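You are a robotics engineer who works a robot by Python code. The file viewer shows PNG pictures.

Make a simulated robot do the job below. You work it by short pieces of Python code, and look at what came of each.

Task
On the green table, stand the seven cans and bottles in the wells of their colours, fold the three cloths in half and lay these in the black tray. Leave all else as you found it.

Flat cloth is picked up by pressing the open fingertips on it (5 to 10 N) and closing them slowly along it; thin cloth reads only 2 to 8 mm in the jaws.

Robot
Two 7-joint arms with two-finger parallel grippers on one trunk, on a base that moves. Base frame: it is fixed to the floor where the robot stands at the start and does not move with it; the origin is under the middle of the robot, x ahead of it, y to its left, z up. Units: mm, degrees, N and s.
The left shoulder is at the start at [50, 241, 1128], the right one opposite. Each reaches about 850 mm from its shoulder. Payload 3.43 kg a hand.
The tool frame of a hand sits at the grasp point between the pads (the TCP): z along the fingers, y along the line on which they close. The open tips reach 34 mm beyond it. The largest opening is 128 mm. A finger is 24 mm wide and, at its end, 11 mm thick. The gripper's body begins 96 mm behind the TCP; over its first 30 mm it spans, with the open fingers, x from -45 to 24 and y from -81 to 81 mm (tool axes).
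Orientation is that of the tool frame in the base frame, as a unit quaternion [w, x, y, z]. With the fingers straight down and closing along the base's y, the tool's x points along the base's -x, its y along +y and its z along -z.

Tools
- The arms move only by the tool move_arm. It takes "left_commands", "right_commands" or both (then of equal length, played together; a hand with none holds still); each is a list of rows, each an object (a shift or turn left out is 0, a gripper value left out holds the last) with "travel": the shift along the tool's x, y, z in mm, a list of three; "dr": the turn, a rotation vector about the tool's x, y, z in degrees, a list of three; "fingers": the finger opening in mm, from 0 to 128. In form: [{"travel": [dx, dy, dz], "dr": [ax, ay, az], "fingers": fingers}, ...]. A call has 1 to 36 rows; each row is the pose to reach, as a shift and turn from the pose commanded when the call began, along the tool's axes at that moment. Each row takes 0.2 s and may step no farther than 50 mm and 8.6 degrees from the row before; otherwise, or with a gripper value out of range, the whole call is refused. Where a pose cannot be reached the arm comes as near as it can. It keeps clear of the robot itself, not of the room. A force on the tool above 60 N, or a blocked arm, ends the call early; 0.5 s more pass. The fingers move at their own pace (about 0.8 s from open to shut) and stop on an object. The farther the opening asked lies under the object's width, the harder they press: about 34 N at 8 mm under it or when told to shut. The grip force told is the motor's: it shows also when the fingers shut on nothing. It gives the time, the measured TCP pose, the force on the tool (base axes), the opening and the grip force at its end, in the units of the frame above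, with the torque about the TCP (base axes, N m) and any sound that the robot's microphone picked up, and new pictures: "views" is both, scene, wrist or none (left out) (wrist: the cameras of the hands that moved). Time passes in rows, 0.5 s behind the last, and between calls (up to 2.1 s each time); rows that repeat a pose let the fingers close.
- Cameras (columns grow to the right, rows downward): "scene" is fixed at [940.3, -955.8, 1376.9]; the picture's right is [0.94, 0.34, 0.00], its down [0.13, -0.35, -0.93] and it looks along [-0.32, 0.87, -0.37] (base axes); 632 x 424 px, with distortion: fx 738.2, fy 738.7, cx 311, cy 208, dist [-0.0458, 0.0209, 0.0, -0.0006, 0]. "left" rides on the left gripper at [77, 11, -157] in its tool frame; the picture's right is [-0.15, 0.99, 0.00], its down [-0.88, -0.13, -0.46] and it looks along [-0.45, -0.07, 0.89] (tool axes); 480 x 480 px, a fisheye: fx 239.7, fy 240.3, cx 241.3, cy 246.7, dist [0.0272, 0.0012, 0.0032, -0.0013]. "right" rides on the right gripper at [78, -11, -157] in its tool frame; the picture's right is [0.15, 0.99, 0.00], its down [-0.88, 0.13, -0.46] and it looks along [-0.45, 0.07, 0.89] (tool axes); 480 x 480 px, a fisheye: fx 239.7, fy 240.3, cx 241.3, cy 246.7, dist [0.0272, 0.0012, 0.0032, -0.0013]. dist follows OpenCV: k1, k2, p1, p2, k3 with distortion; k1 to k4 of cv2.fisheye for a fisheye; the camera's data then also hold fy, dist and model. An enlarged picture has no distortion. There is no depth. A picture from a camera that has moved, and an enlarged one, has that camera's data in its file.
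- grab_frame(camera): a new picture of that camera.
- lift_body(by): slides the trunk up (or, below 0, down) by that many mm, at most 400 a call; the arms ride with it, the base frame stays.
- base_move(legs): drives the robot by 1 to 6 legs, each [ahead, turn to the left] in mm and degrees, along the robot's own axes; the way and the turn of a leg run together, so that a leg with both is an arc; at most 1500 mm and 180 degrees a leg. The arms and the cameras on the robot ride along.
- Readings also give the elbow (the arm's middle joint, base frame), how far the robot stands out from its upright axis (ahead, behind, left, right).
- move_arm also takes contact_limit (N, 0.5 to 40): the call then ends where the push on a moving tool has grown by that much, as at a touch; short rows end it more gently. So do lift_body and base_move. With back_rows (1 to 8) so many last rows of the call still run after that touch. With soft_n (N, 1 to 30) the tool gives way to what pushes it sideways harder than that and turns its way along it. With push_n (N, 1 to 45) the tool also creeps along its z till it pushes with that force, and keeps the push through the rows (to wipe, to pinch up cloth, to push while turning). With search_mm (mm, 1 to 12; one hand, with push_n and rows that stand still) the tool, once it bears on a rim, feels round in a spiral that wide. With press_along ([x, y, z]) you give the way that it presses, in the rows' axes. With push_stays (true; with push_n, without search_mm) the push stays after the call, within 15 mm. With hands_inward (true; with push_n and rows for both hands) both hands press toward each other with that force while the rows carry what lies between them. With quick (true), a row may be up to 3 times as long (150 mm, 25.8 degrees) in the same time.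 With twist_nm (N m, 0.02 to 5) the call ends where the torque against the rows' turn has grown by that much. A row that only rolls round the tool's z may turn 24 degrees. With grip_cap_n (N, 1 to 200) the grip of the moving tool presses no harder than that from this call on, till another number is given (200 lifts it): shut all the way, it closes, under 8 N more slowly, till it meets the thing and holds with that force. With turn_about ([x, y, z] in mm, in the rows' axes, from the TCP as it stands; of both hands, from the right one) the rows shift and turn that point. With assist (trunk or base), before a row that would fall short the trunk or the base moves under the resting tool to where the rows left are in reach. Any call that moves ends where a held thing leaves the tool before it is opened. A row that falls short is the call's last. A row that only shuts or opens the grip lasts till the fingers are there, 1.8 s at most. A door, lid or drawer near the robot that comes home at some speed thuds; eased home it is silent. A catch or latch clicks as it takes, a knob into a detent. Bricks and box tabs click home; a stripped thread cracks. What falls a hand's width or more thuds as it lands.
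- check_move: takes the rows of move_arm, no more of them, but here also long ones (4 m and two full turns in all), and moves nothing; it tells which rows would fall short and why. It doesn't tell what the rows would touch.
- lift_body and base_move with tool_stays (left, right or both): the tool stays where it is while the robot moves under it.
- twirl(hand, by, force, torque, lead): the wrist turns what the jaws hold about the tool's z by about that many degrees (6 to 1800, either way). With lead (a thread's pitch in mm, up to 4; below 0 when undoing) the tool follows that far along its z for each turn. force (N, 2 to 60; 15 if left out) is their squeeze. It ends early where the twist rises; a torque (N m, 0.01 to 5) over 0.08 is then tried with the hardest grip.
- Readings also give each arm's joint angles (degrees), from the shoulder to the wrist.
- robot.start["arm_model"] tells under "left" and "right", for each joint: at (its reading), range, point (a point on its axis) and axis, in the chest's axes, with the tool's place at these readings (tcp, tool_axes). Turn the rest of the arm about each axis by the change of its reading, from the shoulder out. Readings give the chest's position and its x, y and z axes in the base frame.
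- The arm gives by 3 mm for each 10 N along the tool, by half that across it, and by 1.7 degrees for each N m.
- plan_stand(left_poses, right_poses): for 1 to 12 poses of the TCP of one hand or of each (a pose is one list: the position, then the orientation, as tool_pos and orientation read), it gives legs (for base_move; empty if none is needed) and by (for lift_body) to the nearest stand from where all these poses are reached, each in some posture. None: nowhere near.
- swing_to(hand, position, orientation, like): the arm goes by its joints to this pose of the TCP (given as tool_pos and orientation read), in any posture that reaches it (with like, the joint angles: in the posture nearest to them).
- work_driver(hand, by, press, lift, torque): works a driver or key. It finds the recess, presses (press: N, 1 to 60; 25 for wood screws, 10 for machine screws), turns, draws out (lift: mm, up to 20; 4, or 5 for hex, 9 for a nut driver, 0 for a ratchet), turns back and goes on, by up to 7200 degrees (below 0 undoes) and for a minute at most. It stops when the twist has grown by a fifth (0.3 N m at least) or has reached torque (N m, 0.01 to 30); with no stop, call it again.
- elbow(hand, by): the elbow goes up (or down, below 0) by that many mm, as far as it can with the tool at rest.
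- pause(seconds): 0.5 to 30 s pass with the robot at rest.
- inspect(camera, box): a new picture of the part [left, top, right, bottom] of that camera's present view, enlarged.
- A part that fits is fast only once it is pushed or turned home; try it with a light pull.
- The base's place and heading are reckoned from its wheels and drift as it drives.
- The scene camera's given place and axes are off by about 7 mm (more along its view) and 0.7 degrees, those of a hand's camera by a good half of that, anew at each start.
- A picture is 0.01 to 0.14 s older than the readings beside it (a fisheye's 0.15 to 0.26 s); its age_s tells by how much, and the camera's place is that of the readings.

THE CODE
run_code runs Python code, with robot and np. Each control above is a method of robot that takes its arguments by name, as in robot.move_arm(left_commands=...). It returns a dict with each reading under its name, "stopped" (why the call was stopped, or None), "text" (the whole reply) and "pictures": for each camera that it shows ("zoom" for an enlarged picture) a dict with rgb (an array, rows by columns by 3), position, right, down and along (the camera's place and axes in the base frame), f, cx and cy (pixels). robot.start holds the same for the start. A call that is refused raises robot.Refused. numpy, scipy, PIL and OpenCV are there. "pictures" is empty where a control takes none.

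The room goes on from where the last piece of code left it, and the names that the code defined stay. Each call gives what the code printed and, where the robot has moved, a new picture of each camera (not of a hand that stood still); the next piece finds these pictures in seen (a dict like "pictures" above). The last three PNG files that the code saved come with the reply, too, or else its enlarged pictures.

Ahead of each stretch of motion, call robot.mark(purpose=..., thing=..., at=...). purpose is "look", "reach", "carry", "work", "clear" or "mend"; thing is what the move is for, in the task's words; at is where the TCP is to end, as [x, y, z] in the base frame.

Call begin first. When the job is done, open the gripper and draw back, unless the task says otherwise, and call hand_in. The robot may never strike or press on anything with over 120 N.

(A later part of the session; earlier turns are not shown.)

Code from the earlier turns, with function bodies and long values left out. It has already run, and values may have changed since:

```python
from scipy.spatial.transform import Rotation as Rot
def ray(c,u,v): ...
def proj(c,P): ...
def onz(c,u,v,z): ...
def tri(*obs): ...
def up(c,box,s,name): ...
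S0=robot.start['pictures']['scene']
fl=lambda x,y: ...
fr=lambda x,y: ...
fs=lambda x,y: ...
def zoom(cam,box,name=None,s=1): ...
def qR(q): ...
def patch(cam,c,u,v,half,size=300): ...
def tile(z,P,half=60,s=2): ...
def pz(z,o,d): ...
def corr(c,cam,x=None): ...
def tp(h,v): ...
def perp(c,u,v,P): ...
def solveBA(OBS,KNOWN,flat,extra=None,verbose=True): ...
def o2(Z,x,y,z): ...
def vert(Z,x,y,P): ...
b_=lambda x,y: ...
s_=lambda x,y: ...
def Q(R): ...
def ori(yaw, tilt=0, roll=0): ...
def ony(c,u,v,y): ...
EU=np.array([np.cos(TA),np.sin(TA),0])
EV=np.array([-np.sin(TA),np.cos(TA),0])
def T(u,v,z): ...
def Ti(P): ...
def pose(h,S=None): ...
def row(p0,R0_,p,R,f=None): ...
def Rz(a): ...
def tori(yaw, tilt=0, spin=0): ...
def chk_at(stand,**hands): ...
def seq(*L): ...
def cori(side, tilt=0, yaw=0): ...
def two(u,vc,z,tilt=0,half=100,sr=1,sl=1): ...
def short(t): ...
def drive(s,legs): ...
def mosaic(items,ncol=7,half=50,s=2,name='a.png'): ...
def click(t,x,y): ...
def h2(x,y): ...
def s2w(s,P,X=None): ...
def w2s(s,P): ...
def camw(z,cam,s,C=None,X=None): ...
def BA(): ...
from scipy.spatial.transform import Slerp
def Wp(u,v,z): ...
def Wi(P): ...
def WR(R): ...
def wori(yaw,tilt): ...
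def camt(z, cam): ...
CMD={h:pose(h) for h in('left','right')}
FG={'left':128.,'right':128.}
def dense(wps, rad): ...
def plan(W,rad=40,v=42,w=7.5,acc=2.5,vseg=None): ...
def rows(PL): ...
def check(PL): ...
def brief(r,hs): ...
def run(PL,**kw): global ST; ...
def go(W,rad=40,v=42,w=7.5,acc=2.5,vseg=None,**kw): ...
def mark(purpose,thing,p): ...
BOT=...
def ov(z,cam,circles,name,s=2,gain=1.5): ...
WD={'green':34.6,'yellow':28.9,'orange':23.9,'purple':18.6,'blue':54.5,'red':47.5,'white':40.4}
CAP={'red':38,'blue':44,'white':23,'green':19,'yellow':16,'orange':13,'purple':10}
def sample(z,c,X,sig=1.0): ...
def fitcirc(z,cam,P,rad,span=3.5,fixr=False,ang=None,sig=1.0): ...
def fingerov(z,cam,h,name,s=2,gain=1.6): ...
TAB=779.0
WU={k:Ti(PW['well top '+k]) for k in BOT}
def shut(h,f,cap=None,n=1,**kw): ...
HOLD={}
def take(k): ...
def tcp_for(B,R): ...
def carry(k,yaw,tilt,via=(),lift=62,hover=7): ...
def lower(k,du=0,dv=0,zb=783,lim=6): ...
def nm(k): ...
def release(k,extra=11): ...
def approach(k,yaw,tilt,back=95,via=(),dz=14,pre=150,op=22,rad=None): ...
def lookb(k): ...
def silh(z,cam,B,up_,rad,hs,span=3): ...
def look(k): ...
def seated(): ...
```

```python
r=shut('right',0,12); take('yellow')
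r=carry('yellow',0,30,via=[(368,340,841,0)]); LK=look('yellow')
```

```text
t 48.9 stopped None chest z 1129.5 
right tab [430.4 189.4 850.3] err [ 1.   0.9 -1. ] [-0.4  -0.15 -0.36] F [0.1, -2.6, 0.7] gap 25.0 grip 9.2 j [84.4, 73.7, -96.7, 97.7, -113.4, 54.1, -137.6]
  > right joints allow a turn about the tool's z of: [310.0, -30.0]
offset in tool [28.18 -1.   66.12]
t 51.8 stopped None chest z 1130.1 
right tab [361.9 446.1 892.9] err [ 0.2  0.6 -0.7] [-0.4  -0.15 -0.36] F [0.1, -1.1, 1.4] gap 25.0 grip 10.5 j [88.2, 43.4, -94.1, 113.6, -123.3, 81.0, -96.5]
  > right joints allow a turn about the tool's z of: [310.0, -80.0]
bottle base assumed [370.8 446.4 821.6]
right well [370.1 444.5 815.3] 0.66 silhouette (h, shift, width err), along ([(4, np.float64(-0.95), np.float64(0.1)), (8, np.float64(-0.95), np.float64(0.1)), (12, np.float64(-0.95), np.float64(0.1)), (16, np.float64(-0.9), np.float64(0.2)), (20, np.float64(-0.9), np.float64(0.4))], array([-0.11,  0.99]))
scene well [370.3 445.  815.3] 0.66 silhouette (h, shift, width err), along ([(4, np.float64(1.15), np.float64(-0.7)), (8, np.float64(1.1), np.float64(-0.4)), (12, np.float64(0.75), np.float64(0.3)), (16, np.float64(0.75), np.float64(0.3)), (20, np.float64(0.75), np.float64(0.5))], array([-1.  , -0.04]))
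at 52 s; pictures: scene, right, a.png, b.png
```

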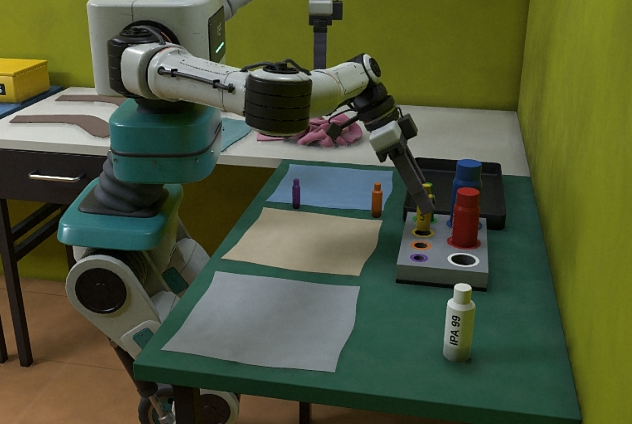

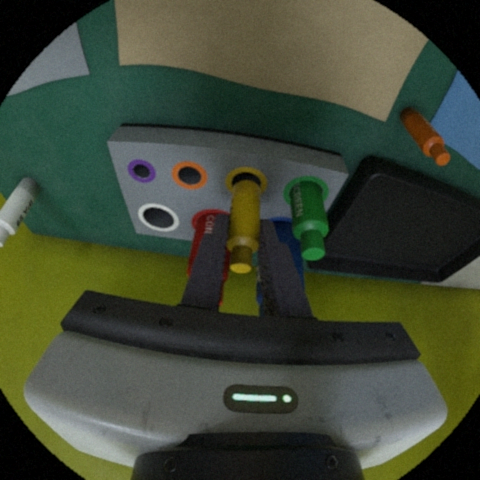

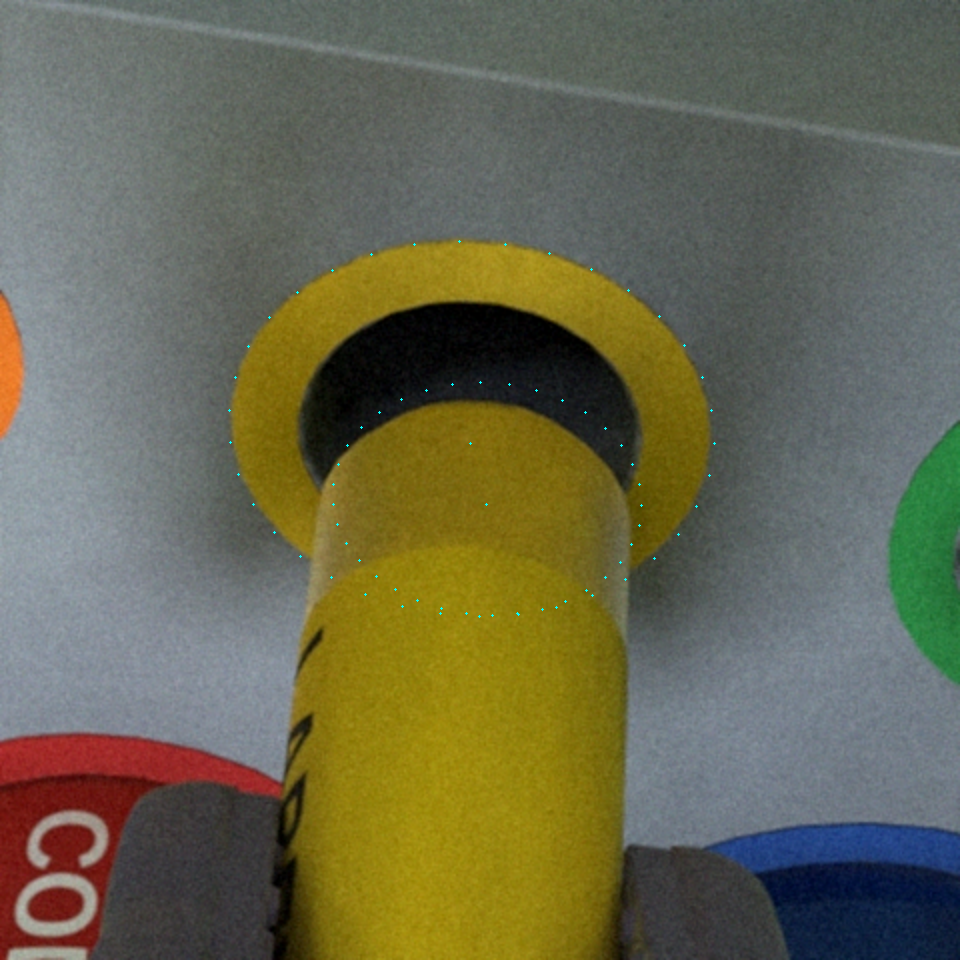

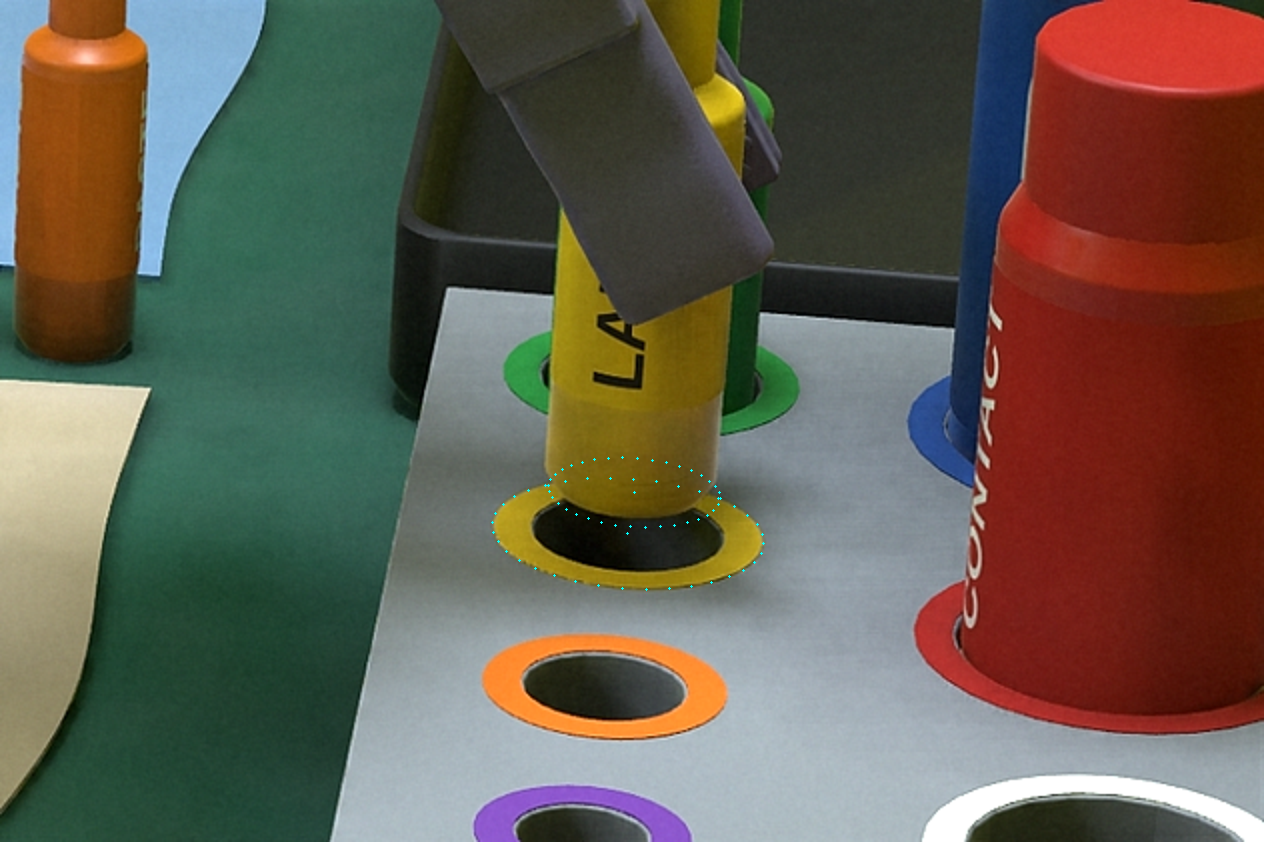

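```python
r=lower('yellow',du=0.2,dv=-0.9,zb=782)
if seated():
    release('yellow',9); r=approach('white',-12,30,back=85,op=20,dz=14,pre=135); z=lookb('white')
```

```text
t 54.1 stopped stopped in row 6 (right hand): the force on the tool changed by as much as was asked; the commanded pose now lies on the row's line, as far along as the tool got chest z 1130.1 
right tab [362.6 444.2 858.1] err [0. 0. 0.] [0. 0. 0.] F [-1.0, -1.8, 1.5] gap 25.0 grip 9.5 j [84.5, 43.3, -96.2, 112.5, -127.9, 78.0, -95.2]
  > right joints allow a turn about the tool's z of: [300.0, -100.0]
  > stopped in row 6 (right hand): the force on the tool changed by as much as was asked; the commanded pose now lies on the row's line, as far along as the tool got
base now [371.5 444.5 786.8]
t 54.8 stopped None chest z 1130.1 
right tab [361.9 444.6 858. ] err [-0.8  0.2 -0.1] [0. 0. 0.] F [-0.5, -1.7, 1.0] gap 35.0 grip 0.1 j [84.5, 43.2, -96.2, 112.7, -128.0, 78.1, -95.1]
  > right joints allow a turn about the tool's z of: [300.0, -100.0]
t 58.5 stopped None chest z 1130.0 
right tab [430.7 114.5 855.1] err [-1.9 -0.   0. ] [ 0.15  0.2  -0.04] F [0.0, -0.6, 1.6] gap 58.0 grip 0.2 j [85.4, 77.0, -97.1, 92.6, -113.2, 56.2, -133.6]
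  > right joints allow a turn about the tool's z of: [300.0, -40.0]
top [440.2 109.5 888. ] map [439.4 112.7 888. ] 23.8 0.69
at 58 s; pictures: scene, right, a.png
```

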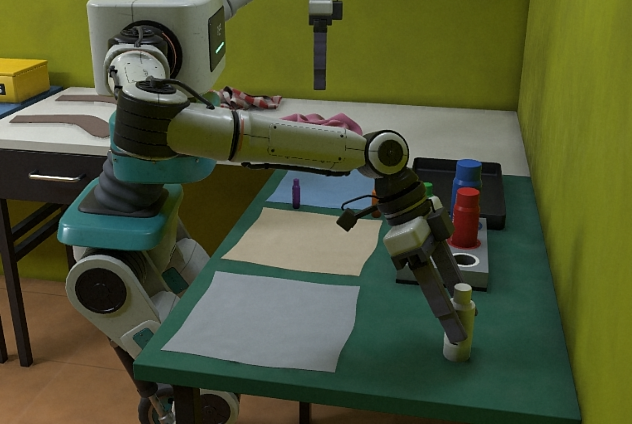

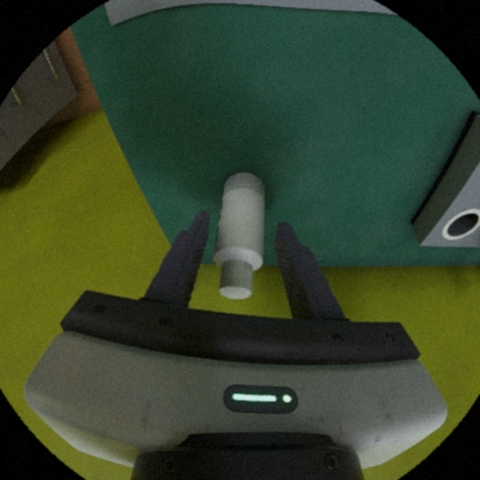

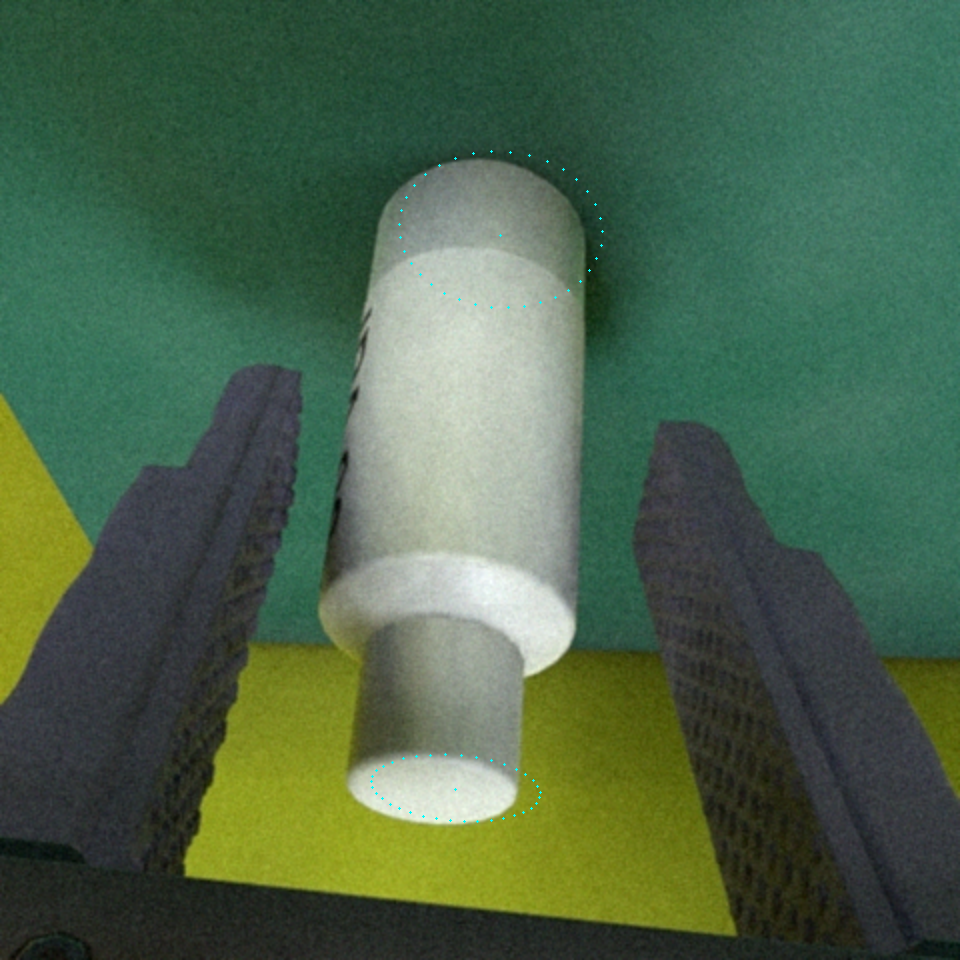

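```python
BOT['white']['uv']=(439.8,110.2)
p,R=CMD['right']; p2=p-2.4*R[:,1]
r=run({'right':[(p2,R,52.),(p2,R,0.)]},grip_cap_n=14); take('white')
r=carry('white',3,30); LK=look('white')
```

```text
t 60.3 stopped None chest z 1130.0 
right tab [430.1 112.  855. ] err [-2.  -0.1 -0.1] [0.07 0.09 0.1 ] F [-0.3, -0.2, 1.3] gap 36.7 grip 13.0 j [85.4, 77.3, -97.0, 92.5, -113.0, 56.0, -134.0]
  > right joints allow a turn about the tool's z of: [310.0, -40.0]
offset in tool [29.34  0.27 70.83]
t 63.0 stopped None chest z 1130.5 
right tab [433.2 346.1 898.6] err [-1.  -0.1  0.3] [ 0.23 -0.05  0.33] F [-1.1, -0.7, -0.1] gap 36.4 grip 12.5 j [89.0, 55.4, -93.6, 102.4, -117.2, 69.4, -120.0]
  > right joints allow a turn about the tool's z of: [330.0, -50.0]
bottle base assumed [443.3 346.5 822.6]
right well [444.2 344.8 815.3] 0.81 silhouette (h, shift, width err), along ([(4, np.float64(1.1), np.float64(3.4)), (8, np.float64(-1.45), np.float64(2.3)), (12, np.float64(-0.7), np.float64(0.2)), (16, np.float64(-0.65), np.float64(0.1)), (20, np.float64(0.0), np.float64(-1.0))], array([-0.14,  0.99]))
scene well [444.  347.2 815.3] 0.78 silhouette (h, shift, width err), along ([(4, np.float64(0.8), np.float64(0.6)), (8, np.float64(1.05), np.float64(0.1)), (12, np.float64(1.05), np.float64(0.1)), (16, np.float64(0.8), np.float64(0.6)), (20, np.float64(0.8), np.float64(0.6))], array([-1.  ,  0.02]))
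at 63 s; pictures: scene, right, a.png, b.png
```

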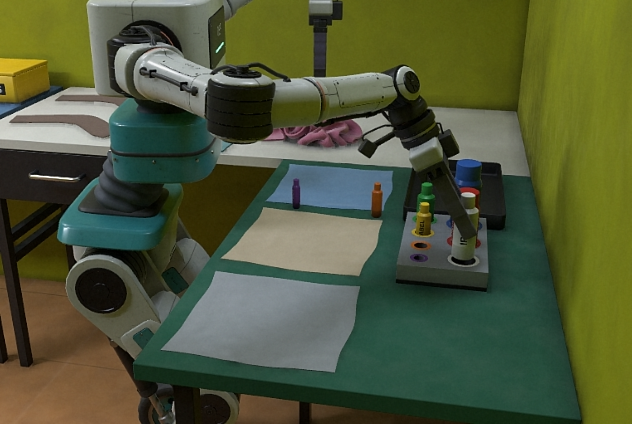

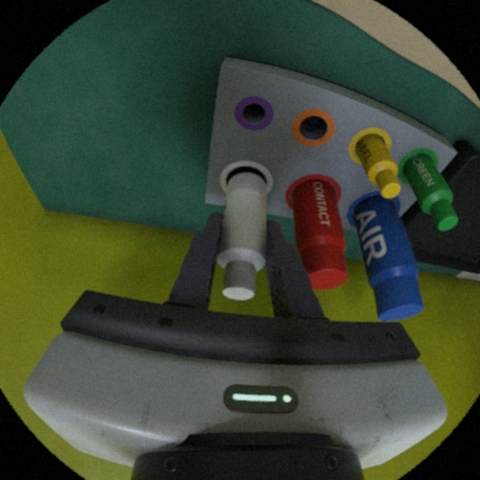

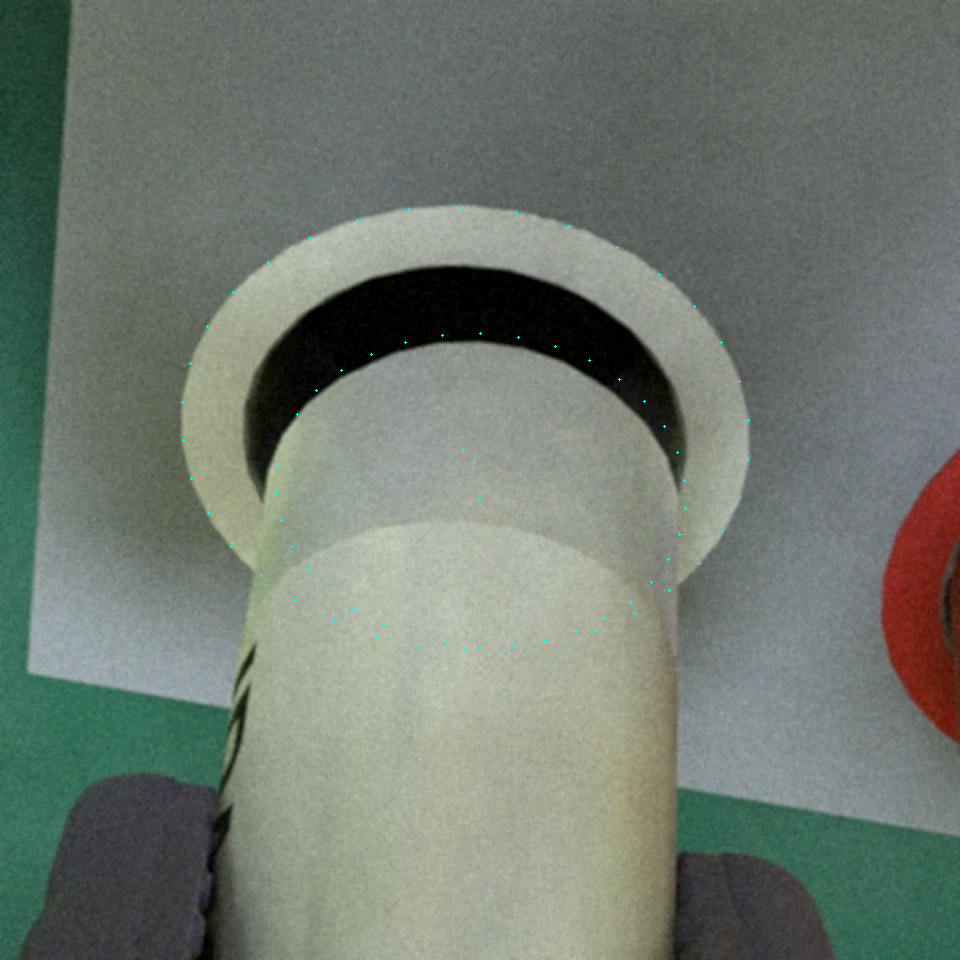

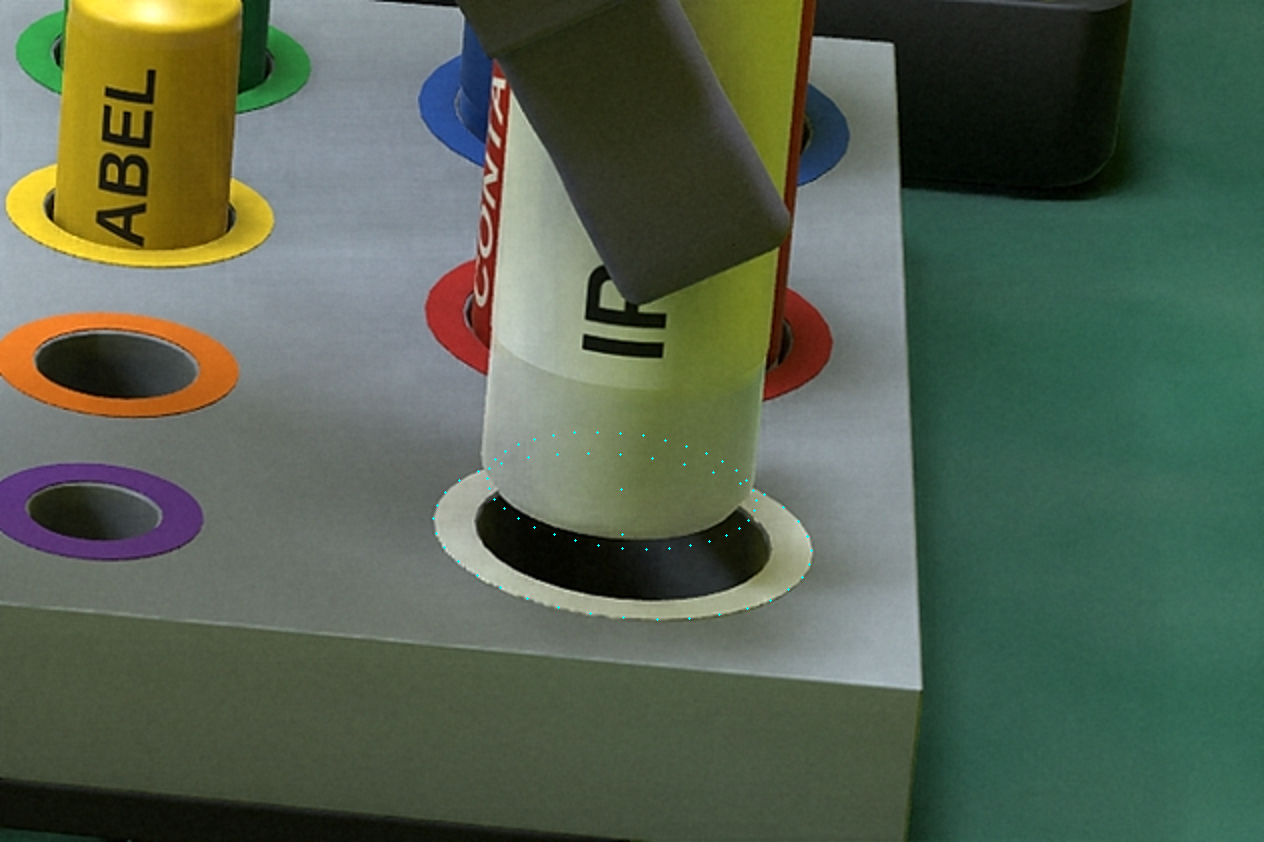

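```python
r=lower('white',du=1.1,dv=-0.9,zb=782)
if seated():
    BOT['orange']['g']=827.5
    release('white',9); r=approach('orange',12,15,back=100,op=20,dz=22,pre=125); z=lookb('orange')
```

```text
t 65.4 stopped stopped in row 7 (right hand): the force on the tool changed by as much as was asked; the commanded pose now lies on the row's line, as far along as the tool got chest z 1130.5 
right tab [434.4 344.8 863. ] err [0. 0. 0.] [0. 0. 0.] F [-1.5, -0.8, 2.0] gap 36.4 grip 12.5 j [85.1, 54.8, -94.9, 101.1, -120.9, 65.6, -118.4]
  > right joints allow a turn about the tool's z of: [330.0, -60.0]
  > stopped in row 7 (right hand): the force on the tool changed by as much as was asked; the commanded pose now lies on the row's line, as far along as the tool got
base now [444.5 345.2 787. ]
t 65.9 stopped None chest z 1130.5 
right tab [434.2 345.9 862.9] err [-0.4  1.  -0.1] [0. 0. 0.] F [-1.2, -1.0, 2.0] gap 46.4 grip 0.0 j [85.1, 54.7, -94.9, 101.1, -121.0, 65.7, -118.3]
  > right joints allow a turn about the tool's z of: [330.0, -60.0]
t 69.5 stopped None chest z 1130.2 
right tab [263.2 585.2 848.3] err [-0.8 -0.3 -0.4] [ 0.03  0.28 -0.11] F [-0.3, -1.4, 1.4] gap 40.4 grip 0.1 j [85.8, 19.9, -95.0, 104.7, -110.2, 83.2, -95.4]
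  > right joints allow a turn about the tool's z of: [290.0, -80.0]
top [270.6 585.3 850.8] map [269.6 586.6 850.8] 12.5 0.8
at 70 s; pictures: scene, right, a.png
```

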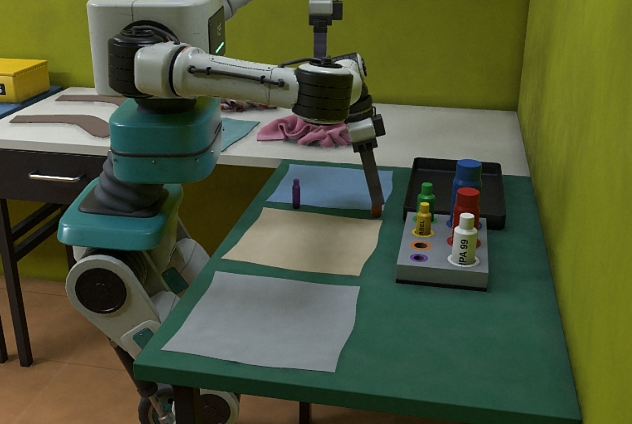

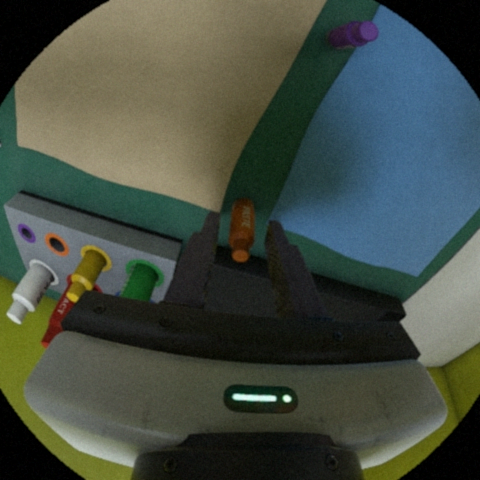

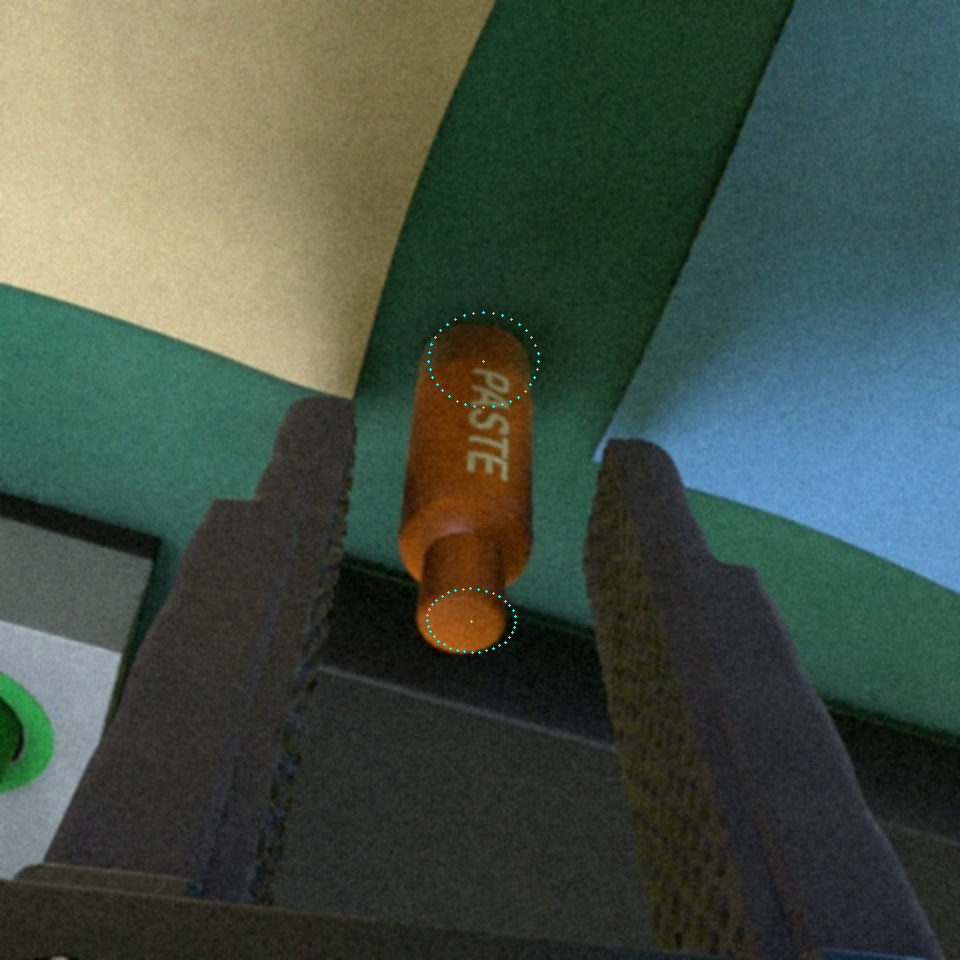

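```python
p,R=CMD['right']; p2=p-0.7*R[:,1]
BOT['orange']['uv']=(270.0,585.9)
r=run({'right':[(p2,R,0.)]},grip_cap_n=12); take('orange')
r=carry('orange',0,15,via=[(300,398,841,2)]); LK=look('orange')
```

```text
t 71.8 stopped None chest z 1130.2 
right tab [263.2 585.1 848.3] err [-1.   0.2 -0.4] [ 0.03  0.28 -0.11] F [-0.5, -1.5, 1.5] gap 20.2 grip 9.6 j [85.8, 19.9, -95.0, 104.7, -110.2, 83.2, -95.4]
  > right joints allow a turn about the tool's z of: [290.0, -80.0]
offset in tool [11.06 -0.57 68.78]
t 74.5 stopped None chest z 1129.7 
right tab [362.4 390.  891.2] err [-0.5  0.6 -0.4] [-0.13  0.12 -0.32] F [-0.2, -0.1, 1.8] gap 20.2 grip 9.6 j [89.6, 49.3, -91.3, 104.2, -104.1, 82.2, -114.5]
  > right joints allow a turn about the tool's z of: [290.0, -60.0]
bottle base assumed [369.4 390.1 821.9]
right well [370.4 388.3 815.3] 0.86 silhouette (h, shift, width err), along ([(4, np.float64(-0.95), np.float64(-0.1)), (8, np.float64(-1.0), np.float64(0.0)), (12, np.float64(-0.15), np.float64(1.3)), (16, np.float64(-0.9), np.float64(0.4)), (20, np.float64(-0.75), np.float64(0.1))], array([-0.13,  0.99]))
scene well [370.1 389.  815.3] 0.84 silhouette (h, shift, width err), along ([(4, np.float64(-0.45), np.float64(-0.3)), (8, np.float64(-0.45), np.float64(-0.3)), (12, np.float64(-0.85), np.float64(-0.9)), (16, np.float64(-0.7), np.float64(0.4)), (20, np.float64(0.65), np.float64(0.1))], array([-1.  , -0.04]))
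at 74 s; pictures: scene, right, a.png, b.png
```

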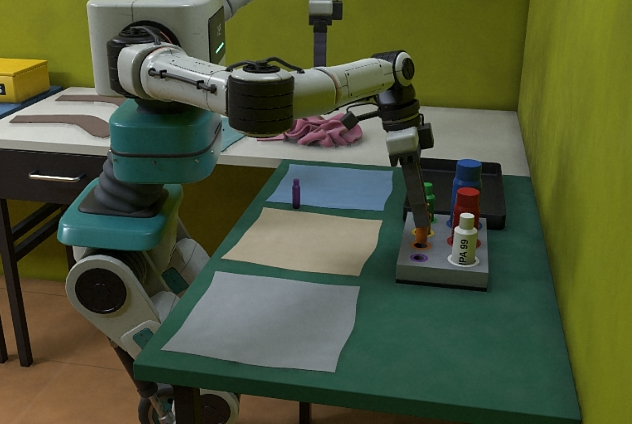

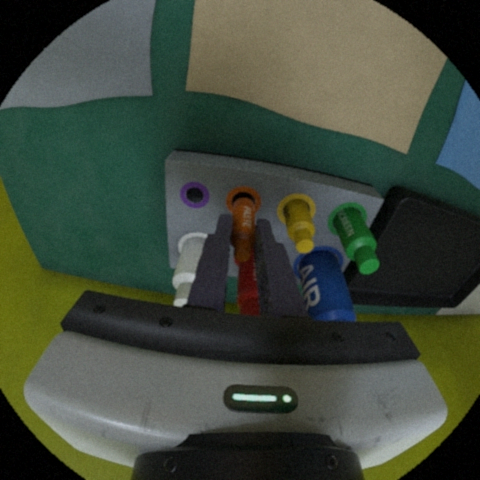

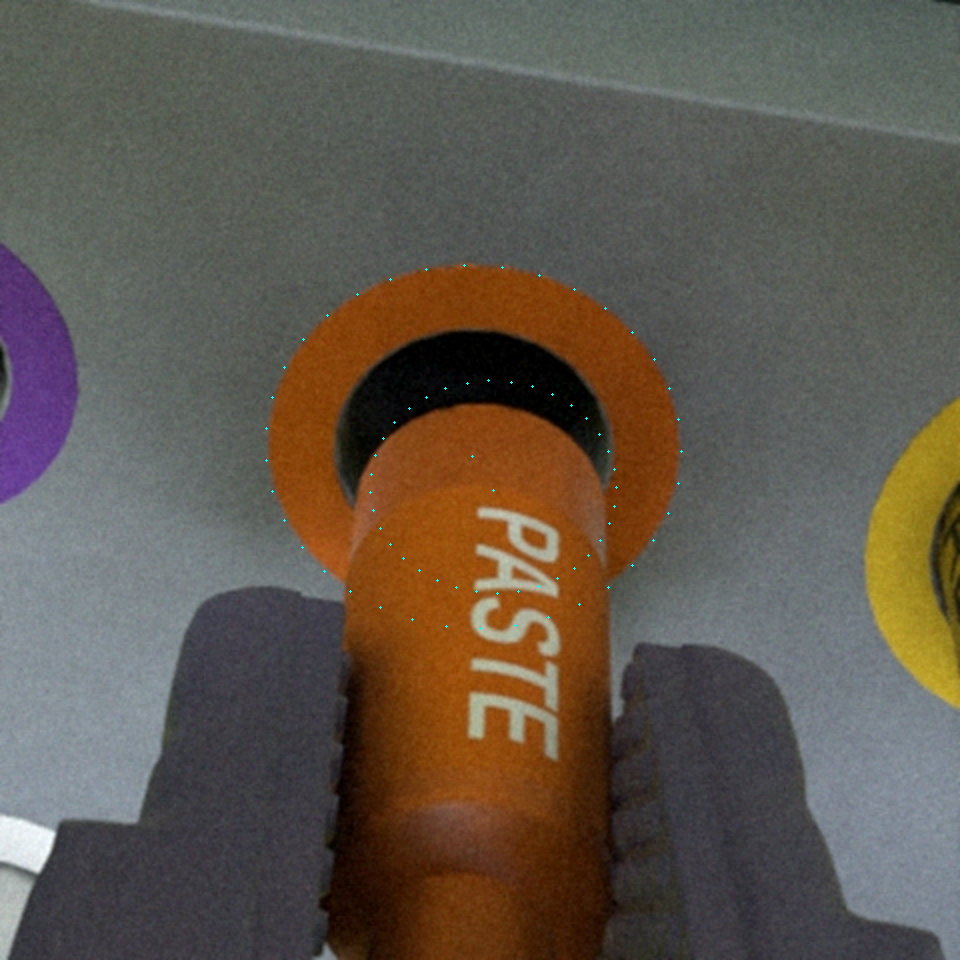

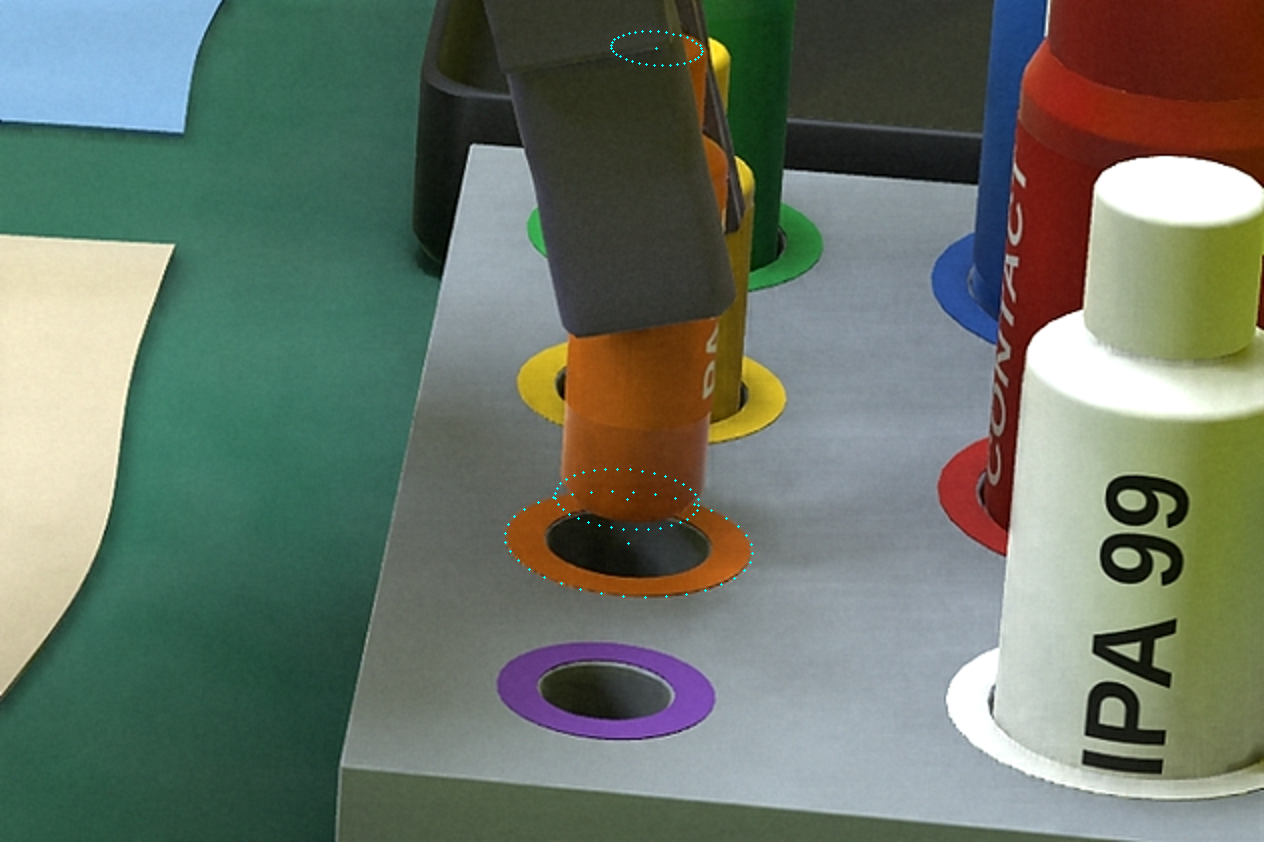

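```python
r=lower('orange',du=0.1,dv=-0.9,zb=782)
if seated():
    release('orange',9)
    b=BOT['purple']; b['g']=825.5; R=wori(22,6); G=Wp(*b['uv'],b['g']); z=R[:,2]; p,R0_=CMD['right']
    pl,Rl=CMD['left']; RC=WR(cori(1)); pe=Wp(153,838,950); sl=Slerp([0,1],Rot.from_matrix([Rl,RC]))
    mark('reach','purple bottle',G-22*z)
    r=go(dict(right=[(p-75*R0_[:,2],R0_,FG['right']),(G-105*z,R,36),(G-22*z,R,35)],
              left=[(pl+(pe-pl)*.15,sl(.17).as_matrix(),115),(pl+(pe-pl)*.92,sl(.85).as_matrix(),50),(pe,RC,44)]),rad=[25,40],vseg=[36,44,32])
    if r: z=lookb('purple')
```

```text
t 76.9 stopped stopped in row 6 (right hand): the force on the tool changed by as much as was asked; the commanded pose now lies on the row's line, as far along as the tool got chest z 1129.6 
right tab [362.7 388.4 856.2] err [0. 0. 0.] [0. 0. 0.] F [-0.6, -1.6, 1.7] gap 20.2 grip 10.1 j [85.9, 49.2, -92.8, 103.6, -107.7, 78.6, -113.8]
  > right joints allow a turn about the tool's z of: [310.0, -60.0]
  > stopped in row 6 (right hand): the force on the tool changed by as much as was asked; the commanded pose now lies on the row's line, as far along as the tool got
base now [369.7 388.5 786.9]
t 77.7 stopped None chest z 1129.7 
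right tab [362.6 388.6 856.1] err [-0.1  0.1 -0.1] [0. 0. 0.] F [-0.3, -1.2, 0.9] gap 30.2 grip 0.2 j [85.9, 49.2, -92.9, 103.6, -107.7, 78.6, -113.7]
  > right joints allow a turn about the tool's z of: [310.0, -60.0]
t 81.5 stopped None chest z 1129.9 
right tab [ 99.1 597.  845.7] err [ 0.3  1.9 -1.6] [0.29 0.25 0.  ] F [0.1, -0.6, 2.0] gap 36.1 grip 0.1 j [86.0, 10.8, -96.7, 121.3, -102.9, 86.9, -80.6]
left tab [153.2 837.9 950.3] err [ 0.2 -0.   0.3] [-0.24 -0.1   0.03] F [1.6, -0.8, 0.3] gap 46.0 grip 0.1 j [96.2, 57.9, -85.9, 119.8, 97.3, -96.2, -37.6]
  > left joints allow a turn about the tool's z of: [130.0, -210.0]
  > right joints allow a turn about the tool's z of: [260.0, -90.0]
top [100.9 594.7 843.1] map [100.6 596.1 843.1] 10.8 0.77
at 82 s; pictures: scene, right, left, a.png
```

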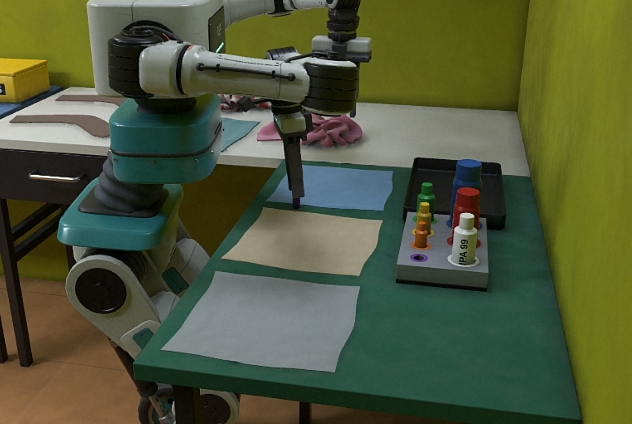

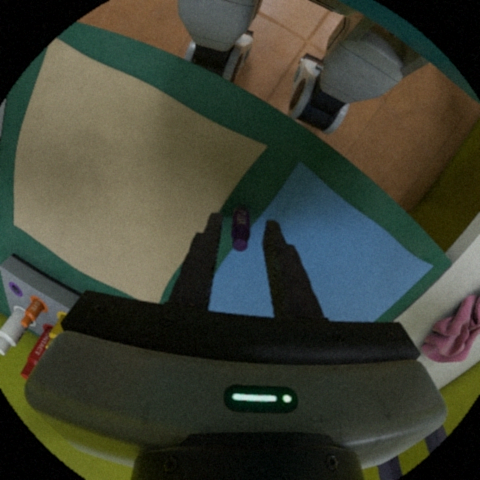

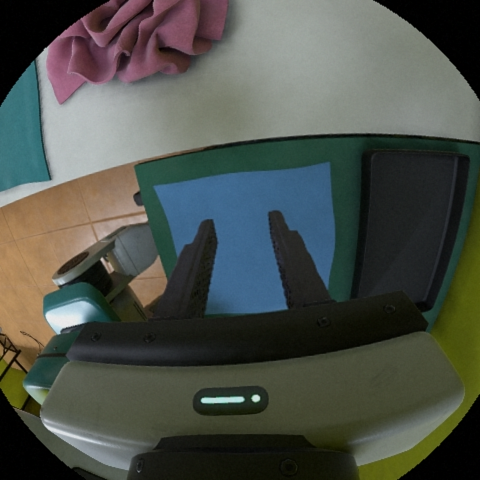

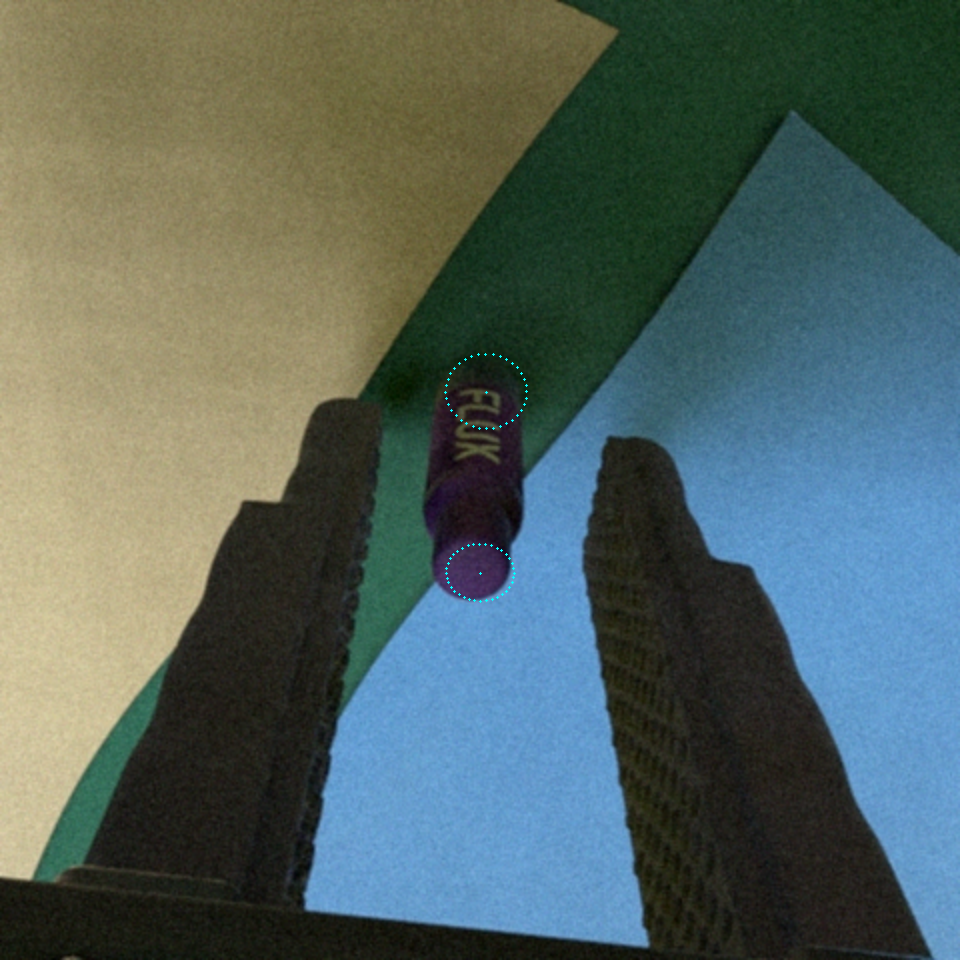

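```python
p,R=CMD['right']; p2=p-1.8*R[:,1]
BOT['purple']['uv']=(100.6,595.4)
r=run({'right':[(p2,R,31.),(p2,R,0.)]},grip_cap_n=12); take('purple')
r=carry('purple',0,6,via=[(315,348,841,2)]); LK=look('purple')
```

```text
t 83.6 stopped None chest z 1129.9 
right tab [ 99.4 595.  846.9] err [-0.   1.4 -0.4] [0.18 0.22 0.01] F [-0.8, -0.9, 1.2] gap 15.2 grip 9.7 j [86.1, 11.2, -96.6, 121.7, -102.8, 86.9, -80.7]
  > right joints allow a turn about the tool's z of: [260.0, -90.0]
offset in tool [ 5.53  0.14 67.72]
t 87.0 stopped None chest z 1130.0 
right tab [367.7 338.9 889.5] err [-0.6 -0.  -0.7] [0.14 0.03 0.19] F [0.0, -0.8, 1.0] gap 15.1 grip 10.3 j [89.2, 52.5, -89.8, 95.4, -95.4, 86.1, -126.9]
  > right joints allow a turn about the tool's z of: [300.0, -40.0]
bottle base assumed [369.2 338.8 821.6]
right well [369.3 338.  815.3] 0.82 silhouette (h, shift, width err), along ([(4, np.float64(-0.6), np.float64(0.6)), (8, np.float64(-0.65), np.float64(0.5)), (12, np.float64(1.0), np.float64(3.6)), (16, np.float64(0.05), np.float64(1.5)), (20, np.float64(-0.55), np.float64(0.5))], array([-0.14,  0.99]))
scene well [369.9 338.9 815.3] 0.88 silhouette (h, shift, width err), along ([(4, np.float64(-1.15), np.float64(-0.3)), (8, np.float64(-1.1), np.float64(-0.4)), (12, np.float64(-0.75), np.float64(0.1)), (16, np.float64(-0.75), np.float64(0.1)), (20, np.float64(-0.8), np.float64(0.0))], array([-1.  , -0.05]))
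at 87 s; pictures: scene, right, a.png, b.png
```

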